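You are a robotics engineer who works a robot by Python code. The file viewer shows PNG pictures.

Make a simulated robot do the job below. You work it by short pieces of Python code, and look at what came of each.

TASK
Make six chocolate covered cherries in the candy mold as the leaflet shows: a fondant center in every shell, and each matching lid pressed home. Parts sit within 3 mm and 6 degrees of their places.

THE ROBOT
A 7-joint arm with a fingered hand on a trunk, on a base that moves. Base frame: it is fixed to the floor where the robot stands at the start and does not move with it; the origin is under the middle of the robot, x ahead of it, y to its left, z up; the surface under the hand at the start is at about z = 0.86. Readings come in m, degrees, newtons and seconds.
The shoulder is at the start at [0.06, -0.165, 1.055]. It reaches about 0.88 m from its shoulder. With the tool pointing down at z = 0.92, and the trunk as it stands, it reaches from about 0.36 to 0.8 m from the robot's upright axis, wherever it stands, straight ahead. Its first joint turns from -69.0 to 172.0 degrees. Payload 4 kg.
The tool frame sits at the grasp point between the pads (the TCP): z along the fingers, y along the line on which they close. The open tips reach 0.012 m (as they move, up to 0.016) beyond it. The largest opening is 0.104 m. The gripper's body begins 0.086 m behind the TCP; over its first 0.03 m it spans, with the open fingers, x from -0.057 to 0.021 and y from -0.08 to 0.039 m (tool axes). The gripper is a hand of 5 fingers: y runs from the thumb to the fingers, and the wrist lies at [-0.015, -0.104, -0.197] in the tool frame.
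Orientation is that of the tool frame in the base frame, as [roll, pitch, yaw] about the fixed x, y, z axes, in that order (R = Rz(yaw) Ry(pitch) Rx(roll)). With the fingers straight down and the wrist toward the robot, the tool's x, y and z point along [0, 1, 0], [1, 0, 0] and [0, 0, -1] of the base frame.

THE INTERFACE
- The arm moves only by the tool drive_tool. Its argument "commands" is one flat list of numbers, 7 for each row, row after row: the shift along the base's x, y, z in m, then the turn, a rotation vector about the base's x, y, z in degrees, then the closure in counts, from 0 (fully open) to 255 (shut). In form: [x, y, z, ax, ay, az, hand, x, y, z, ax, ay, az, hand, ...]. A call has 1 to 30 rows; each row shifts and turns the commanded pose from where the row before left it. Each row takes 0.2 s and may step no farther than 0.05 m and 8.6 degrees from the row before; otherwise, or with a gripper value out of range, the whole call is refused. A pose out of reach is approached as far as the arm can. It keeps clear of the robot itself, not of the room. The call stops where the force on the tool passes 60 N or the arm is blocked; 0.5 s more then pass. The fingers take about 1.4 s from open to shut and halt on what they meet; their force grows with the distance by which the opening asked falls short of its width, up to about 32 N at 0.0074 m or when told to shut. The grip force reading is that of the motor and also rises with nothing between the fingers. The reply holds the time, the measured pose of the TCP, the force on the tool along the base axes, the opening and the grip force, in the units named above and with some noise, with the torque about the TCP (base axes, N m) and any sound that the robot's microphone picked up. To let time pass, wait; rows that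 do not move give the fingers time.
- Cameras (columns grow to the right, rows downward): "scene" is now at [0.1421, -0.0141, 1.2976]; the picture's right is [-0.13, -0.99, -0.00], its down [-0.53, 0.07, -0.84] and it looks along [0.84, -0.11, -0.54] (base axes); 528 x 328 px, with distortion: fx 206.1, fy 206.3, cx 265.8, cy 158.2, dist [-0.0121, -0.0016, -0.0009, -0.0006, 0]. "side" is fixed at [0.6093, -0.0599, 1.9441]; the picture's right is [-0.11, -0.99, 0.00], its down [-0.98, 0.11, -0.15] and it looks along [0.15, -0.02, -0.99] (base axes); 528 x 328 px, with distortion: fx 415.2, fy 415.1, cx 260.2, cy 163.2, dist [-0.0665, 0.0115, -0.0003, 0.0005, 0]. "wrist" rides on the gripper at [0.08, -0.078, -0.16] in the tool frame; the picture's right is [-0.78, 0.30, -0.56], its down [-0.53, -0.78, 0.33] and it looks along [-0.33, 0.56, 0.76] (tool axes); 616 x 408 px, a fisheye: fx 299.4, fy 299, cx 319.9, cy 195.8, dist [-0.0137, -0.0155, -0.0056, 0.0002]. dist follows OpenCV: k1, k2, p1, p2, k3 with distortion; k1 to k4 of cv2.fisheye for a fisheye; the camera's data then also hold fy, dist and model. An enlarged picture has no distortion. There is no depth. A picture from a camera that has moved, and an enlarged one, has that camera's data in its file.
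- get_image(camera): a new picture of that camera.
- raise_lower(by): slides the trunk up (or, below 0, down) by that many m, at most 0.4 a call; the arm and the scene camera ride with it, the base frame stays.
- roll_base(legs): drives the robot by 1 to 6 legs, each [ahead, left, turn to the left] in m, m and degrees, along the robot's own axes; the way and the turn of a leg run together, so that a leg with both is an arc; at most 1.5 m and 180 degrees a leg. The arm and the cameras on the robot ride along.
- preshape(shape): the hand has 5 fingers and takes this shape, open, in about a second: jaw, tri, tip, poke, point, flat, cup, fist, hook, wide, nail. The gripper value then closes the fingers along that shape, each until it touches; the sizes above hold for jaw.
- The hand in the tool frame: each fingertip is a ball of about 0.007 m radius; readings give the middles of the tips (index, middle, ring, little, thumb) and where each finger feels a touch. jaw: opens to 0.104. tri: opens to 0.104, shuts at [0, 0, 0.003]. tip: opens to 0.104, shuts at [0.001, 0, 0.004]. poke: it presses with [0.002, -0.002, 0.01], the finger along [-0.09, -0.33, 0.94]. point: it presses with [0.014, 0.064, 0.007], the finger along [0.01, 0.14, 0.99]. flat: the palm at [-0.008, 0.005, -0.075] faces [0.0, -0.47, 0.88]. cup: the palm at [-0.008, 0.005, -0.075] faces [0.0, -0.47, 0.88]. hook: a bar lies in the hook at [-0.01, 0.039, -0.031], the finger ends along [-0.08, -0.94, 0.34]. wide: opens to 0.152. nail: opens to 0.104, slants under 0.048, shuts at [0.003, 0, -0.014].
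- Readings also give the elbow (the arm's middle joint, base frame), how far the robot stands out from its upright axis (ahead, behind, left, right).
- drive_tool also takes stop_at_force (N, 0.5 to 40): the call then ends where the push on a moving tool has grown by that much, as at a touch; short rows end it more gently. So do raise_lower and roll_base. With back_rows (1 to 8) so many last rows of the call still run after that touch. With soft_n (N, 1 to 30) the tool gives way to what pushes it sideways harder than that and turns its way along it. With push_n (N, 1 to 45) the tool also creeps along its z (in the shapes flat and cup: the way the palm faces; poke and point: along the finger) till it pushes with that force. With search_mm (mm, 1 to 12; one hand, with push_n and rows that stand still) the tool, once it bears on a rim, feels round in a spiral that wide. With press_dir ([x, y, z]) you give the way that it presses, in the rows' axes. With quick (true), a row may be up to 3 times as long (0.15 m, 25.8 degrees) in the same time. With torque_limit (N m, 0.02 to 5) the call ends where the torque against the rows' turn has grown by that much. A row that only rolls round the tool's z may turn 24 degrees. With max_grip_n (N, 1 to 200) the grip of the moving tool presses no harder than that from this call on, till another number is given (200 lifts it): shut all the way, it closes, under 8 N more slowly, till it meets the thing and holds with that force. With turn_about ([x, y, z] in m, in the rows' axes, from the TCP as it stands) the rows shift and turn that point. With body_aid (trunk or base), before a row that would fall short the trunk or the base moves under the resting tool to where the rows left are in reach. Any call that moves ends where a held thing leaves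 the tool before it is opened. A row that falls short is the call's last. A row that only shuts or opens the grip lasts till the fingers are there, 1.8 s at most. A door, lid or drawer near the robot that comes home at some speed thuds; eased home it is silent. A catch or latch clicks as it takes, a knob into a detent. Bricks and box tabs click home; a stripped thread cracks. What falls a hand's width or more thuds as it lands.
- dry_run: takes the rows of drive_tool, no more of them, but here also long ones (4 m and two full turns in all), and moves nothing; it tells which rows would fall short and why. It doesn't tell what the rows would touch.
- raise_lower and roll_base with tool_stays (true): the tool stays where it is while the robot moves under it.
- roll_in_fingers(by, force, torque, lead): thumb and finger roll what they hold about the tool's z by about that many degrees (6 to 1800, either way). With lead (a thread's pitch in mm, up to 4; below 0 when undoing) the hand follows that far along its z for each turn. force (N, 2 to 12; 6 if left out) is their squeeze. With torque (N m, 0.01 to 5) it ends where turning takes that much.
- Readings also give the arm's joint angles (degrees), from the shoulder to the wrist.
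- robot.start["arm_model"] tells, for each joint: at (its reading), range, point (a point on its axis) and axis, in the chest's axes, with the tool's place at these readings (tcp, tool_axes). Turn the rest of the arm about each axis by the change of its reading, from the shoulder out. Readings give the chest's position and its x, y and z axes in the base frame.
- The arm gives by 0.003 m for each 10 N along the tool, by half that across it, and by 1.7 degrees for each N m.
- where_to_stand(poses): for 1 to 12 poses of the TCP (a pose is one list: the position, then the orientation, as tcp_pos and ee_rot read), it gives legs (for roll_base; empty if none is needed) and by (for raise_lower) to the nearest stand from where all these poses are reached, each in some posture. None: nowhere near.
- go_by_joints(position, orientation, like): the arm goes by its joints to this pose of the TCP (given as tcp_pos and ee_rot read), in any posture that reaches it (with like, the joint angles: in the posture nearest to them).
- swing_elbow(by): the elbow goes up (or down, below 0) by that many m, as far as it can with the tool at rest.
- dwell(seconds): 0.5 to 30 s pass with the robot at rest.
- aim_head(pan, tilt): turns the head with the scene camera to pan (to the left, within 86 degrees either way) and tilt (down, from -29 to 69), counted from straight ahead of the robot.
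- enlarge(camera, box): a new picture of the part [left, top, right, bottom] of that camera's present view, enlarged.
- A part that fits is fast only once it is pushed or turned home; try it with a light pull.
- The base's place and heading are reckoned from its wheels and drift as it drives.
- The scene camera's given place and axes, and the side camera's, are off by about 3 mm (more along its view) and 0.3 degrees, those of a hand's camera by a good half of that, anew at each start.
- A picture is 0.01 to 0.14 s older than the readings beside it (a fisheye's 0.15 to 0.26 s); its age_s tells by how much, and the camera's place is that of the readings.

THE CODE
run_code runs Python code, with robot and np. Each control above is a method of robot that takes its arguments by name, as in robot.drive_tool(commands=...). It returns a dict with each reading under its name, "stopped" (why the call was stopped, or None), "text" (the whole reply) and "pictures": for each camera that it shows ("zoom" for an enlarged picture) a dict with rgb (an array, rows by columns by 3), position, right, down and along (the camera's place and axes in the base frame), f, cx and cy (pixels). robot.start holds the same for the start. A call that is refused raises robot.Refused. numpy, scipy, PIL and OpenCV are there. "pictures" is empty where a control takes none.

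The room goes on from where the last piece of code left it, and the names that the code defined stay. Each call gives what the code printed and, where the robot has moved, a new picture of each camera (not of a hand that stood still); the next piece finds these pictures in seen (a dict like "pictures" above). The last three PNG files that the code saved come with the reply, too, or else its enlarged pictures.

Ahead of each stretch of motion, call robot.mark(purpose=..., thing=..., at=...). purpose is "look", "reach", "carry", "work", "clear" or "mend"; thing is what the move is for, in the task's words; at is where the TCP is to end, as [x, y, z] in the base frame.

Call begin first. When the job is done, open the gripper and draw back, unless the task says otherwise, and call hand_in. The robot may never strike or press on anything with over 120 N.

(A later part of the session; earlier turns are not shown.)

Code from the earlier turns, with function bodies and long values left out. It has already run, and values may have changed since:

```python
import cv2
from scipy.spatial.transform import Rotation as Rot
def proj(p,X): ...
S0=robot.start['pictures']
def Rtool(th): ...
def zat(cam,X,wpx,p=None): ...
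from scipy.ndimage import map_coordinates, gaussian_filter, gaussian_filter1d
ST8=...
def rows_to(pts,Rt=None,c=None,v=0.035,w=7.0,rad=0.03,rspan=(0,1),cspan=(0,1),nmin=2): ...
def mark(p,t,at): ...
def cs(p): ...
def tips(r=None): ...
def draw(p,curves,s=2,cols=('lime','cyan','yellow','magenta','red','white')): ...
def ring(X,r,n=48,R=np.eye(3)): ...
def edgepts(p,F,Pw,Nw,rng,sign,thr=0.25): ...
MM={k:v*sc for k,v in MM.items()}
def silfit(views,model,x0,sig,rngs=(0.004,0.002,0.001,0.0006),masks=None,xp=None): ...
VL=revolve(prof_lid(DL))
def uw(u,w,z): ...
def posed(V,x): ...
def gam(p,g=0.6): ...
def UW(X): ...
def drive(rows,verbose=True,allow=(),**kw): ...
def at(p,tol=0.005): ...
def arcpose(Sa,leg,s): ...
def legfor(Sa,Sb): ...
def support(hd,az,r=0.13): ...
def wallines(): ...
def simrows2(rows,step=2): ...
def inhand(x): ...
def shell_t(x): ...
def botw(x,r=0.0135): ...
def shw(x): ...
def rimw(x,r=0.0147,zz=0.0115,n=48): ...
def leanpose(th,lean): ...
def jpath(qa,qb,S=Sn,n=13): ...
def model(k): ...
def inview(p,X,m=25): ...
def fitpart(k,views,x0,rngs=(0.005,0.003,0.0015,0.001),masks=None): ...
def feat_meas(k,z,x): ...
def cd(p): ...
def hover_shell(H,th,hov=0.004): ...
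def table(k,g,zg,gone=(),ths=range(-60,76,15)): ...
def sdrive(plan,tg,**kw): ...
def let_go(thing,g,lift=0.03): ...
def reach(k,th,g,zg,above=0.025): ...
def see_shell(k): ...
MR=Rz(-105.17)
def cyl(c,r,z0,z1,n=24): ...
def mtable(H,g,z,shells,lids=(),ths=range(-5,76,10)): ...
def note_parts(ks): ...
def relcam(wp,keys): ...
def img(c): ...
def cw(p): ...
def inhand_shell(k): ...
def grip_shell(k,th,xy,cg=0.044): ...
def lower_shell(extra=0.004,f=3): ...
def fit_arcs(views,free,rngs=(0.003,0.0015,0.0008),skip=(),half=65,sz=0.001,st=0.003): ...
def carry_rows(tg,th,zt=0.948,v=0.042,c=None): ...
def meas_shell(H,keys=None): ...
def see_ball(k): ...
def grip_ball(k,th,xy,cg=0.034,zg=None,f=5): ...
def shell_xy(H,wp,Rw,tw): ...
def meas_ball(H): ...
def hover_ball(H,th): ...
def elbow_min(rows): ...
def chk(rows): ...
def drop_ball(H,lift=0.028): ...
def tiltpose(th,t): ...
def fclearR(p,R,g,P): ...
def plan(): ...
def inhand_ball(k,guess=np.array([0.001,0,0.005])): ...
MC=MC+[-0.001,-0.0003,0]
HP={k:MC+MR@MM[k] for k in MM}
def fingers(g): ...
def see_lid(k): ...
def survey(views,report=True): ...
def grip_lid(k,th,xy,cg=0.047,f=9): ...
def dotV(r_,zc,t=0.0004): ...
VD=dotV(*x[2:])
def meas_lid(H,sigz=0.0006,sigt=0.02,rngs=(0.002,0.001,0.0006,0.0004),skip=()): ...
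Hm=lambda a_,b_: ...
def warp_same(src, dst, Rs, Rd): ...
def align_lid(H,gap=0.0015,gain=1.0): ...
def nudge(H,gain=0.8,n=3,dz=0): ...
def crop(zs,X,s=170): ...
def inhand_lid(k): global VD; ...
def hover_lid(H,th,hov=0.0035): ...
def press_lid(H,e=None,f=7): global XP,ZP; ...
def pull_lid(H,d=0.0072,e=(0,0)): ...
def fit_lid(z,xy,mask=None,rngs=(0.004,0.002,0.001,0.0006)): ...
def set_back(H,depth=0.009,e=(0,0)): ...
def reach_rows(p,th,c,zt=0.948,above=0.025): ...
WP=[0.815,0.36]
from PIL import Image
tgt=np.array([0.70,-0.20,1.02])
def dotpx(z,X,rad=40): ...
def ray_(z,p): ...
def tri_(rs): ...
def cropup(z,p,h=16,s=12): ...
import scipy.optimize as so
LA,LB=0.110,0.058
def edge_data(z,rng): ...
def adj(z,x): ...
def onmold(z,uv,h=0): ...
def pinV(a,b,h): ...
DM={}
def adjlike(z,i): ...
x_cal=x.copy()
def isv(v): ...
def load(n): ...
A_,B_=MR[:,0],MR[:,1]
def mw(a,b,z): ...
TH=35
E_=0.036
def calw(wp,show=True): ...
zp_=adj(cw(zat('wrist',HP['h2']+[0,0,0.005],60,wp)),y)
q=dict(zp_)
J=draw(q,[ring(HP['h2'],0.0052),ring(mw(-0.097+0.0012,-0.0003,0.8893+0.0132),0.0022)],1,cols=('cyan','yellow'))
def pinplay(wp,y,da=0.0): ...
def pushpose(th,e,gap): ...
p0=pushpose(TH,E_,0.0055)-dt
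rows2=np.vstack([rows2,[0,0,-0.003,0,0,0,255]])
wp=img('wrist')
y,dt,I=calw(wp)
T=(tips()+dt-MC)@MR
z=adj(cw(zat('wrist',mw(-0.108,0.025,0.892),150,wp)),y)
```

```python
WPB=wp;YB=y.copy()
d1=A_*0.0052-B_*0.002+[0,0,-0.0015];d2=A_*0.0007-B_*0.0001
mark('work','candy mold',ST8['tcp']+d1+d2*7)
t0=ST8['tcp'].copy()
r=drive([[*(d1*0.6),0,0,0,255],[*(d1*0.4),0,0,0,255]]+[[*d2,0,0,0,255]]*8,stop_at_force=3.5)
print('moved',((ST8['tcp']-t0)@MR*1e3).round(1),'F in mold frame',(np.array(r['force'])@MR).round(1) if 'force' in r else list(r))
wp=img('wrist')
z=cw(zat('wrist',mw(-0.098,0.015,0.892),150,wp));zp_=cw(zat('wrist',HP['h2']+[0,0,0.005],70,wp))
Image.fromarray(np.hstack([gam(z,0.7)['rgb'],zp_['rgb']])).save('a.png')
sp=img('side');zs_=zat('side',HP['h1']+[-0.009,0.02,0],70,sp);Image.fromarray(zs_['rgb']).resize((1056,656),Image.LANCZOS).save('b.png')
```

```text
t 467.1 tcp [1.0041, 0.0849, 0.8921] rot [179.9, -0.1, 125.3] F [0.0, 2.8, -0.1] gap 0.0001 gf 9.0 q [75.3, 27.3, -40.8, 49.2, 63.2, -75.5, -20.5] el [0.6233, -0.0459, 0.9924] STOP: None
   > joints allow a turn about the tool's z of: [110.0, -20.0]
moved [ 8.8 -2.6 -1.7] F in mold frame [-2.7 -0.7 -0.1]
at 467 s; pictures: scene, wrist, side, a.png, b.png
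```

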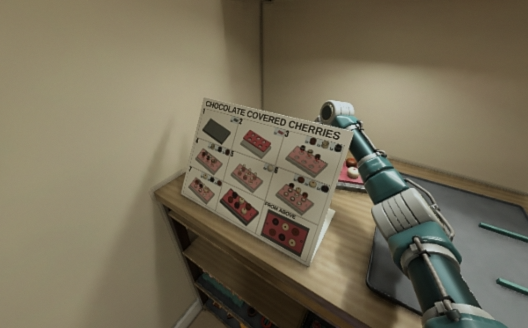

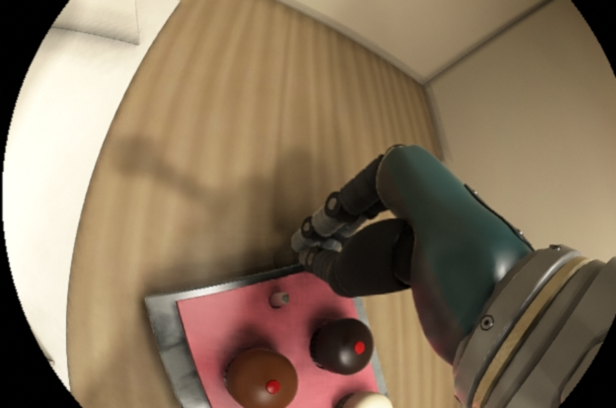

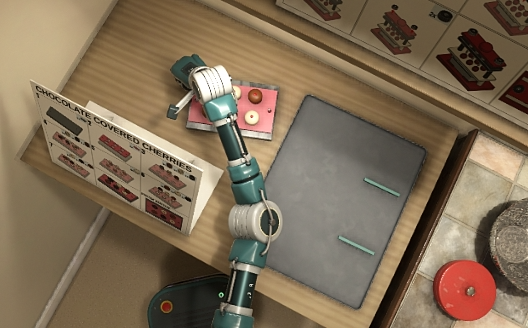

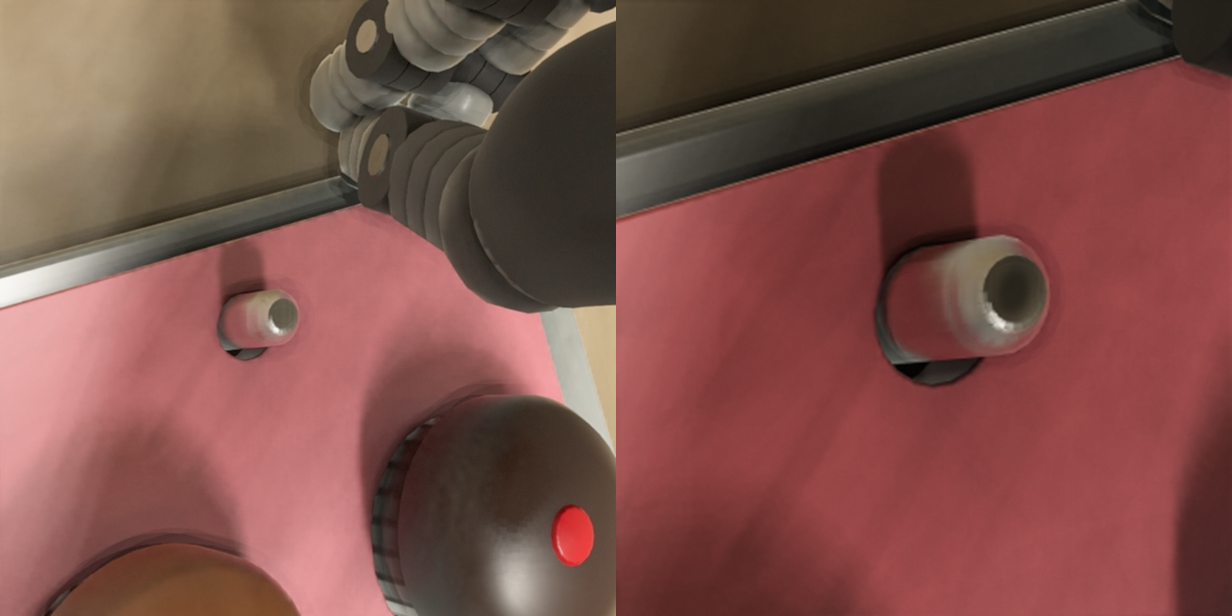

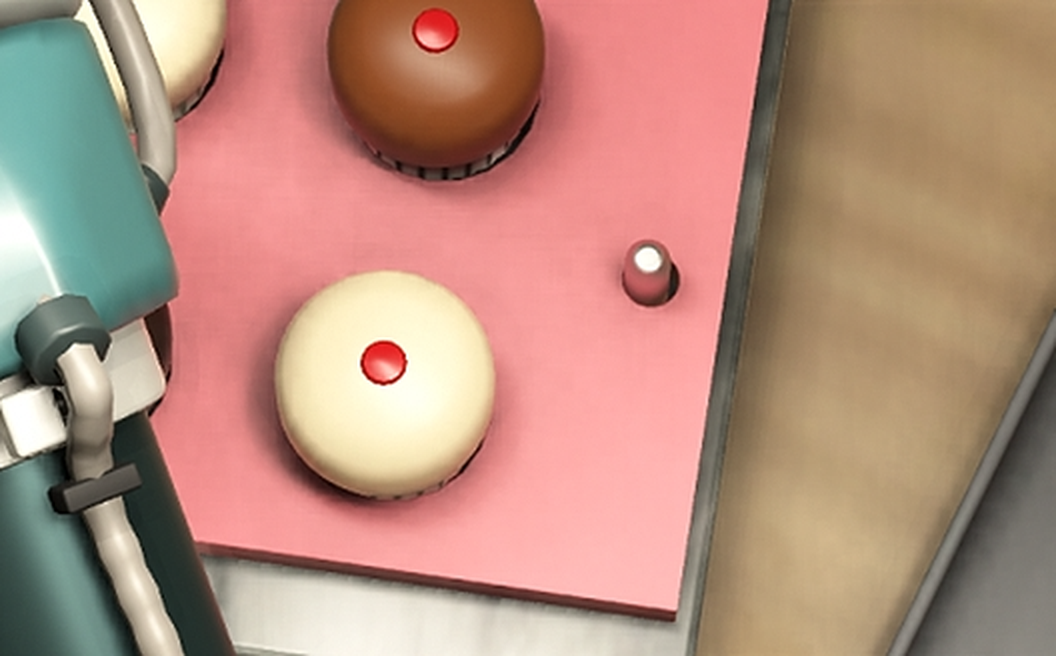

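```python
t0=ST8['tcp'].copy();pa=t0-A_*0.004+[0,0,0.003];pb=np.r_[pa[:2],0.945]
ra=np.array([[*(pa-t0),0,0,0,255],[0,0,0.012,0,0,0,255],[0,0,0.02,0,0,0,255],[0,0,pb[2]-pa[2]-0.032,0,0,0,255]])
sv=ST8['tcp'];ST8['tcp']=pb
try: rb=rows_to([np.r_[(pb+A_*0.01)[:2],0.975],uw(*WP,0.995),tgt],Rtool(31),0,v=0.045,rad=0.05,rspan=(0.3,0.9),cspan=(0.4,0.95))
finally: ST8['tcp']=sv
rows=np.vstack([ra,rb]);chk(rows)
mark('clear','candy mold',tgt)
drive(rows);at(tgt,0.01)
sp=img('side');wp=img('wrist')
zS=cs(zat('side',MC+[0,0,0.0],104,sp));zW=cw(zat('wrist',MC+[0,0,0.005],165,wp))
Image.fromarray(zS['rgb']).resize((1584,984),Image.LANCZOS).save('a.png')
Image.fromarray(zW['rgb']).resize((1232,1232),Image.LANCZOS).save('b.png')
```

```text
rows 17 {'up': 0.066, 'fore': 0.024, 'wr': 0.11, 'hand': 0.12, 'cam': 0.057, '-err': -0.0} [ 43. 103. -24.  94. 118. -75. -27.] elbow min 0.995
t 471.0 tcp [0.6988, -0.2018, 1.0211] rot [-179.9, 0.3, 121.0] F [-0.7, 0.3, -0.3] gap 0.0908 gf 0.0 q [48.3, 99.8, -26.9, 94.1, 113.8, -77.4, -25.0] el [0.3164, -0.2677, 1.1038] STOP: None
   > joints allow a turn about the tool's z of: [220.0, -40.0]
at 471 s; pictures: scene, wrist, side, a.png, b.png
```

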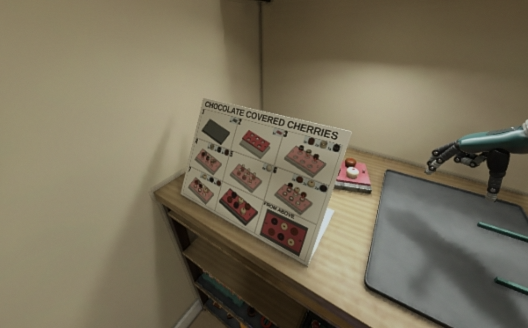

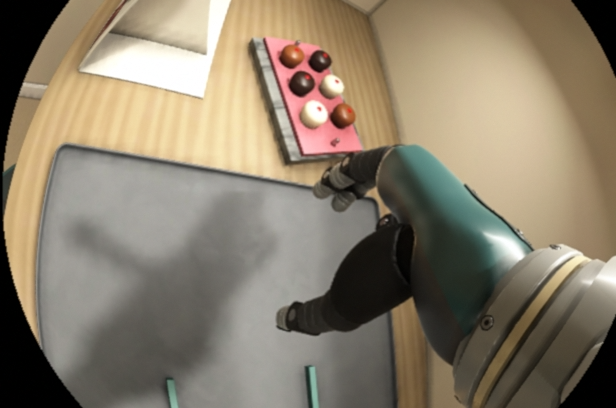

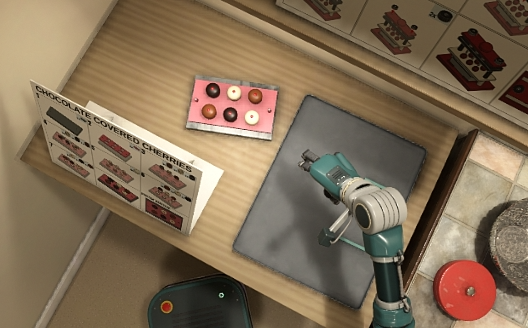

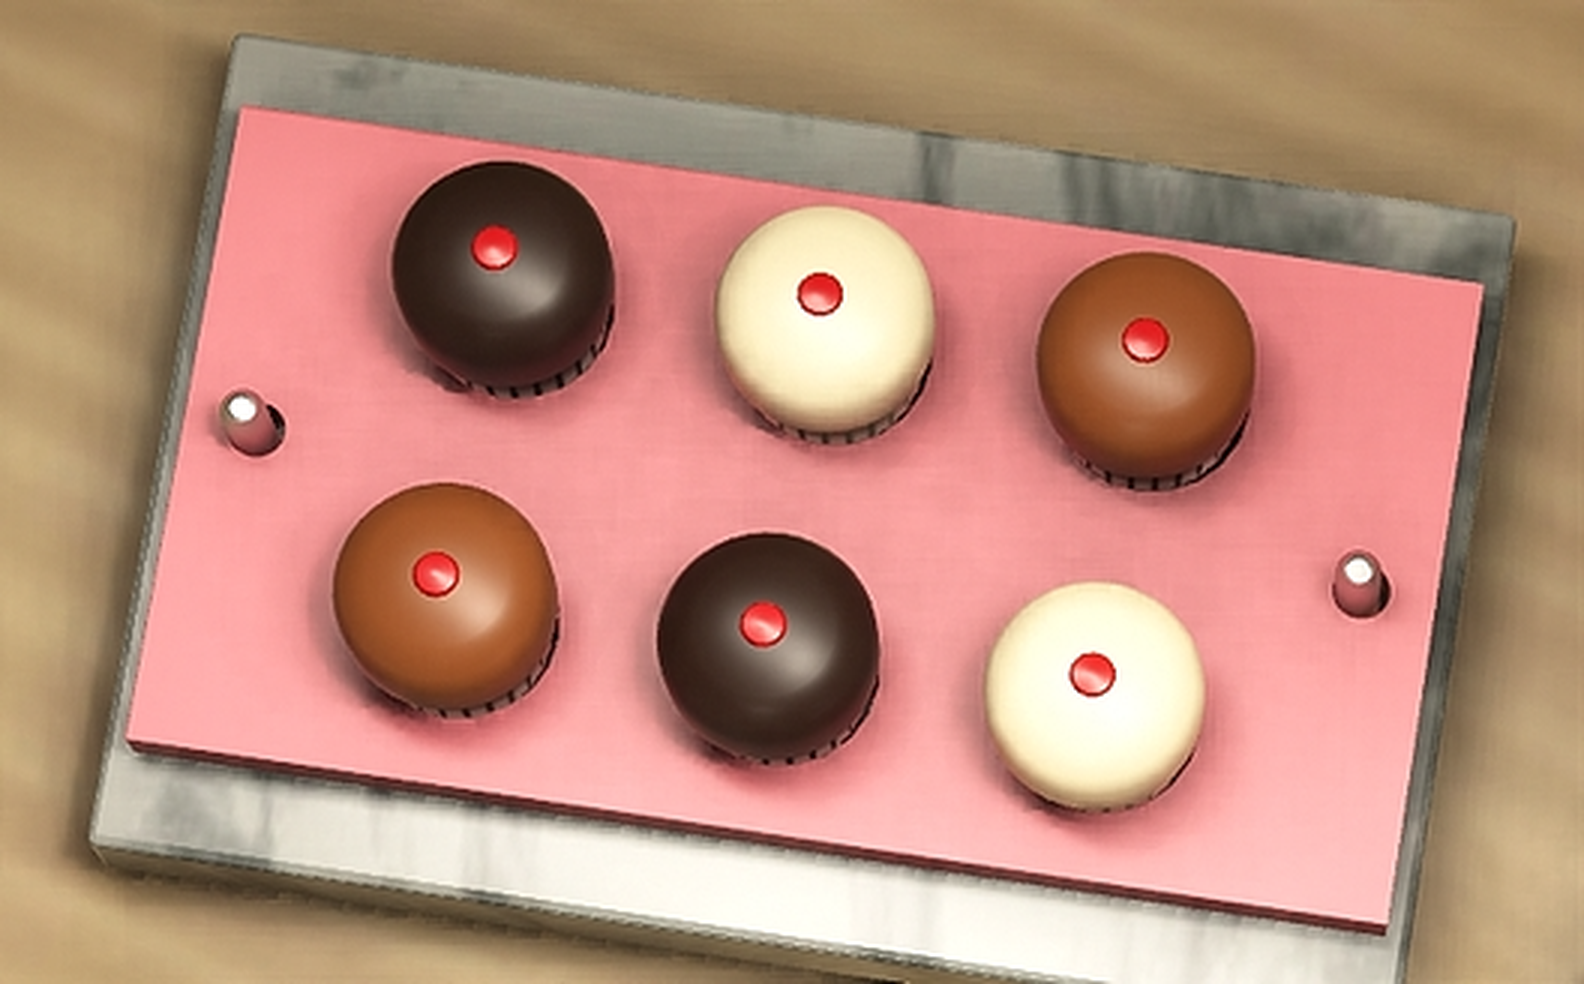

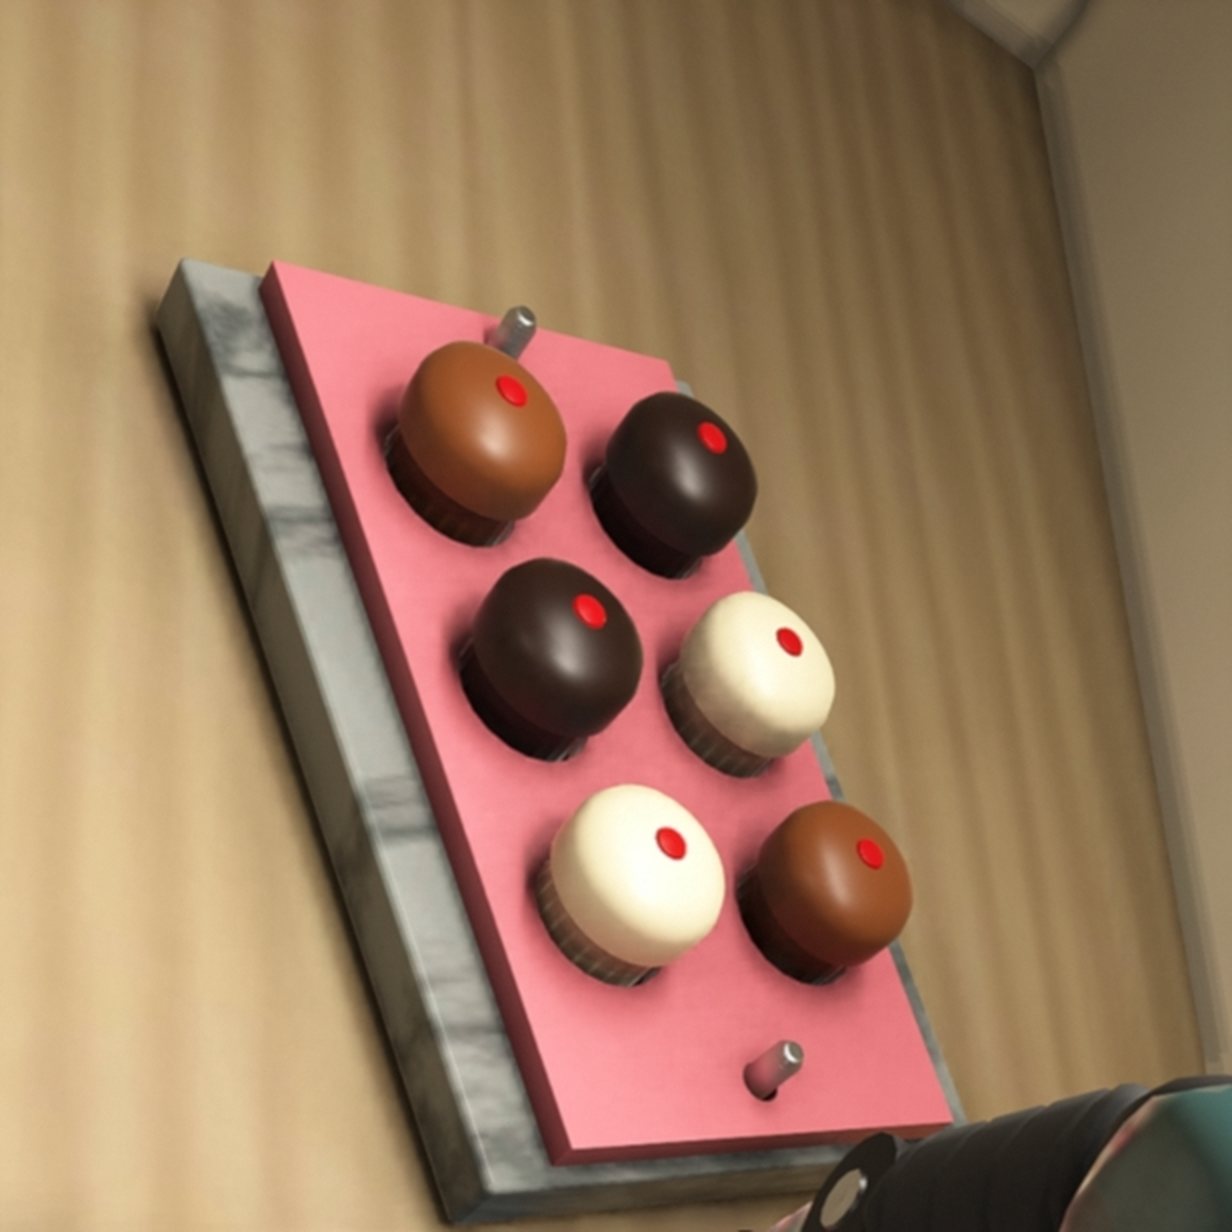

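```python
views=[zS,zW];x=x_cal.copy()
for rng in (0.004,0.002,0.001):
    dat=[edge_data(adj(z,x[6*i:6*i+6]),rng) for i,z in enumerate(views)]
    def f(x):
        r=[]
        for i,(z,d) in enumerate(zip(views,dat)):
            Y=onmold(adj(z,x[6*i:6*i+6]),d[:,:2]);ax=d[:,2].astype(int)
            r.append((Y[np.arange(len(Y)),ax]*d[:,3]-np.where(ax==0,LA+x[12],LB+x[13]))*1e3/0.3)
        r.append((x-x_cal)/np.array([.003,.003,.0002,.0003,.0003,.01]+[.004,.004,.002,.003,.003,.01]+[1e-4,1e-4]));return np.concatenate(r)
    s=so.least_squares(f,x,loss='cauchy',f_scale=max(1,rng*700),x_scale=1e-3);x=s.x
print('fit',np.median(np.abs(s.fun))*0.3,[len(d) for d in dat])
vS2=adj(zS,x[:6]);W=np.clip(vS2['rgb'].astype(float).min(2)-200,0,None);yy,xx=np.mgrid[:W.shape[0],:W.shape[1]];PO2={}
for k in ('h2','h1'):
    p=proj(vS2,HP[k]+[0,0,0.0132]);w=W*((xx-p[0])**2+(yy-p[1])**2<64);pt=np.array([[(w*xx).sum()/w.sum(),(w*yy).sum()/w.sum()]])
    PO2[k]=onmold(vS2,pt,0.0132)[0]-MM[k];print(k,'pin in hole',(PO2[k][:2]*1e3).round(2))
for H in sorted(DM):
    B=np.r_[HP[H][:2],0.8993]
    a=adj(cs(zat('side',B+[-0.009,0.005,0.008],70,sp)),x[:6]);b=adj(cw(zat('wrist',B+[0,0,0.008],70,wp)),x[6:12])
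    y,inf=silfit([a,b,a,b],lambda y:[posed(VL,y),posed(VL,y),posed(VD,y),posed(VD,y)],[*B,0,0],[.003,.003,0.002,0.02,0.02],rngs=(0.002,0.0012,0.0008))
    m_=(y[:3]-MC)@MR-MM[H];t=(MM[H][0]+0.097)/0.194;off=m_[:2]-(PO2['h2']*(1-t)+PO2['h1']*t)[:2]
    print(H,'in hole',(m_*1e3).round(2),'tilt',np.degrees(y[3:]).round(1),'on slab',(off*1e3).round(2),round(np.linalg.norm(off)*1e3,2),inf['inl'],inf['n'])
Image.fromarray(np.vstack([S0['side']['rgb'],sp['rgb']])).resize((1056,1312),Image.LANCZOS).save('a.png')
```

```text
fit 0.08563152093074568 [200, 165]
h2 pin in hole [-0.53 -0.29]
h1 pin in hole [-0.59 -0.35]
H1 in hole [-0.67  0.59 10.06] tilt [0.1 1.1] on slab [-0.1   0.92] 0.93 338 480
H2 in hole [-0.72 -0.19 10.32] tilt [ 0.4 -0.4] on slab [-0.15  0.15] 0.21 436 480
H3 in hole [-0.68  0.86 10.11] tilt [ 0.1 -0.4] on slab [-0.13  1.18] 1.19 415 480
H4 in hole [-0.69 -0.15 10.26] tilt [0.5 0.5] on slab [-0.13  0.17] 0.22 289 480
H5 in hole [-0.67  0.26 10.  ] tilt [0.6 1. ] on slab [-0.12  0.57] 0.58 275 480
H6 in hole [-0.71  0.25 10.28] tilt [0.3 0.9] on slab [-0.17  0.55] 0.57 371 480
at 471 s; pictures: a.png
```

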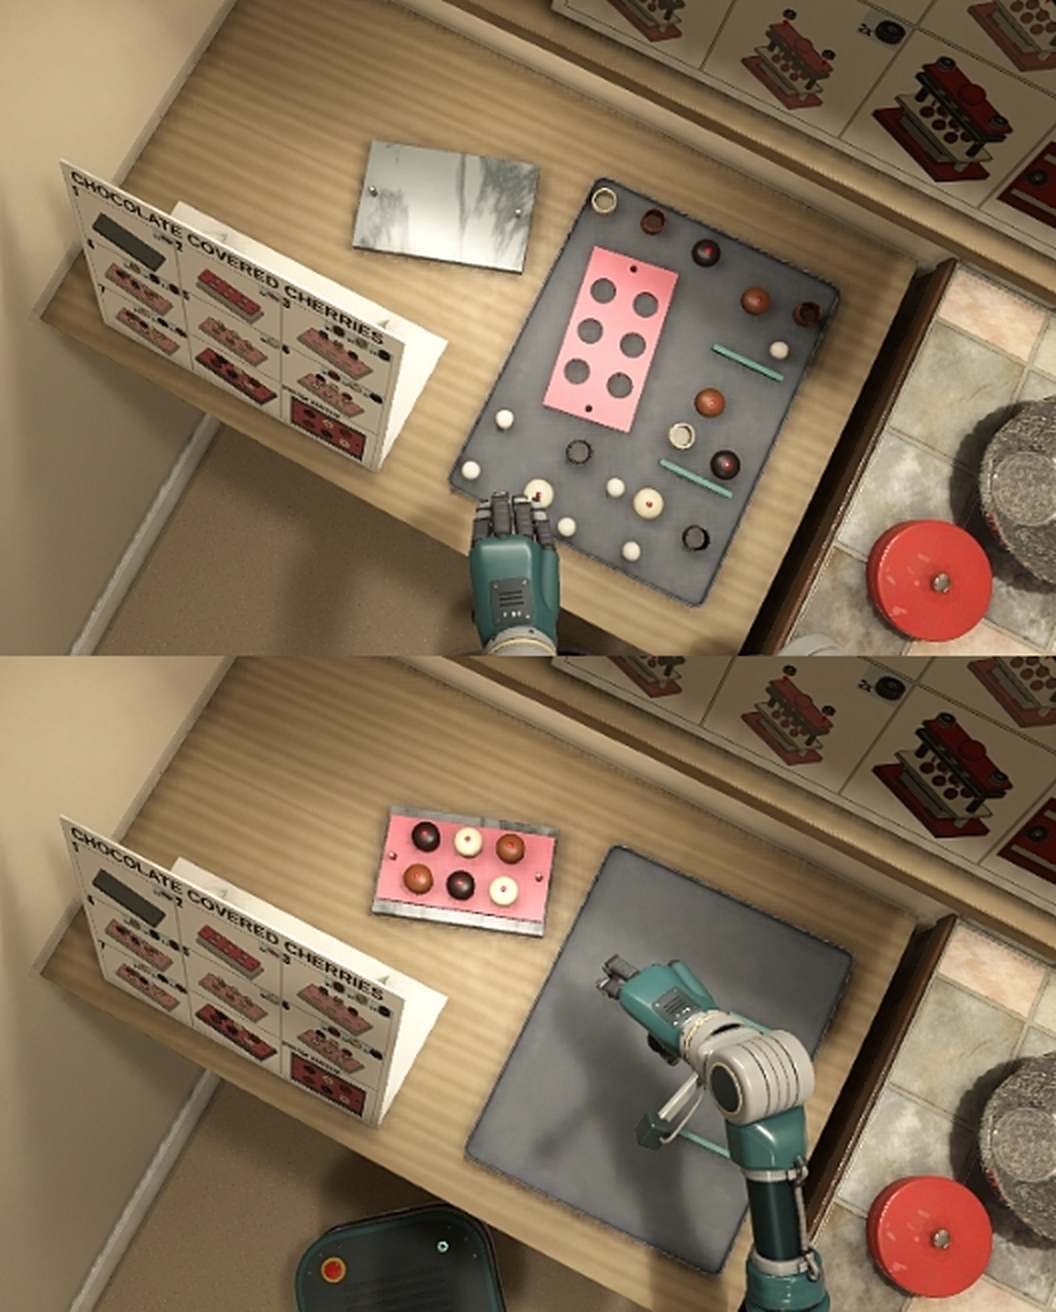

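Request:
hand_in()

```text
Handed in.
```

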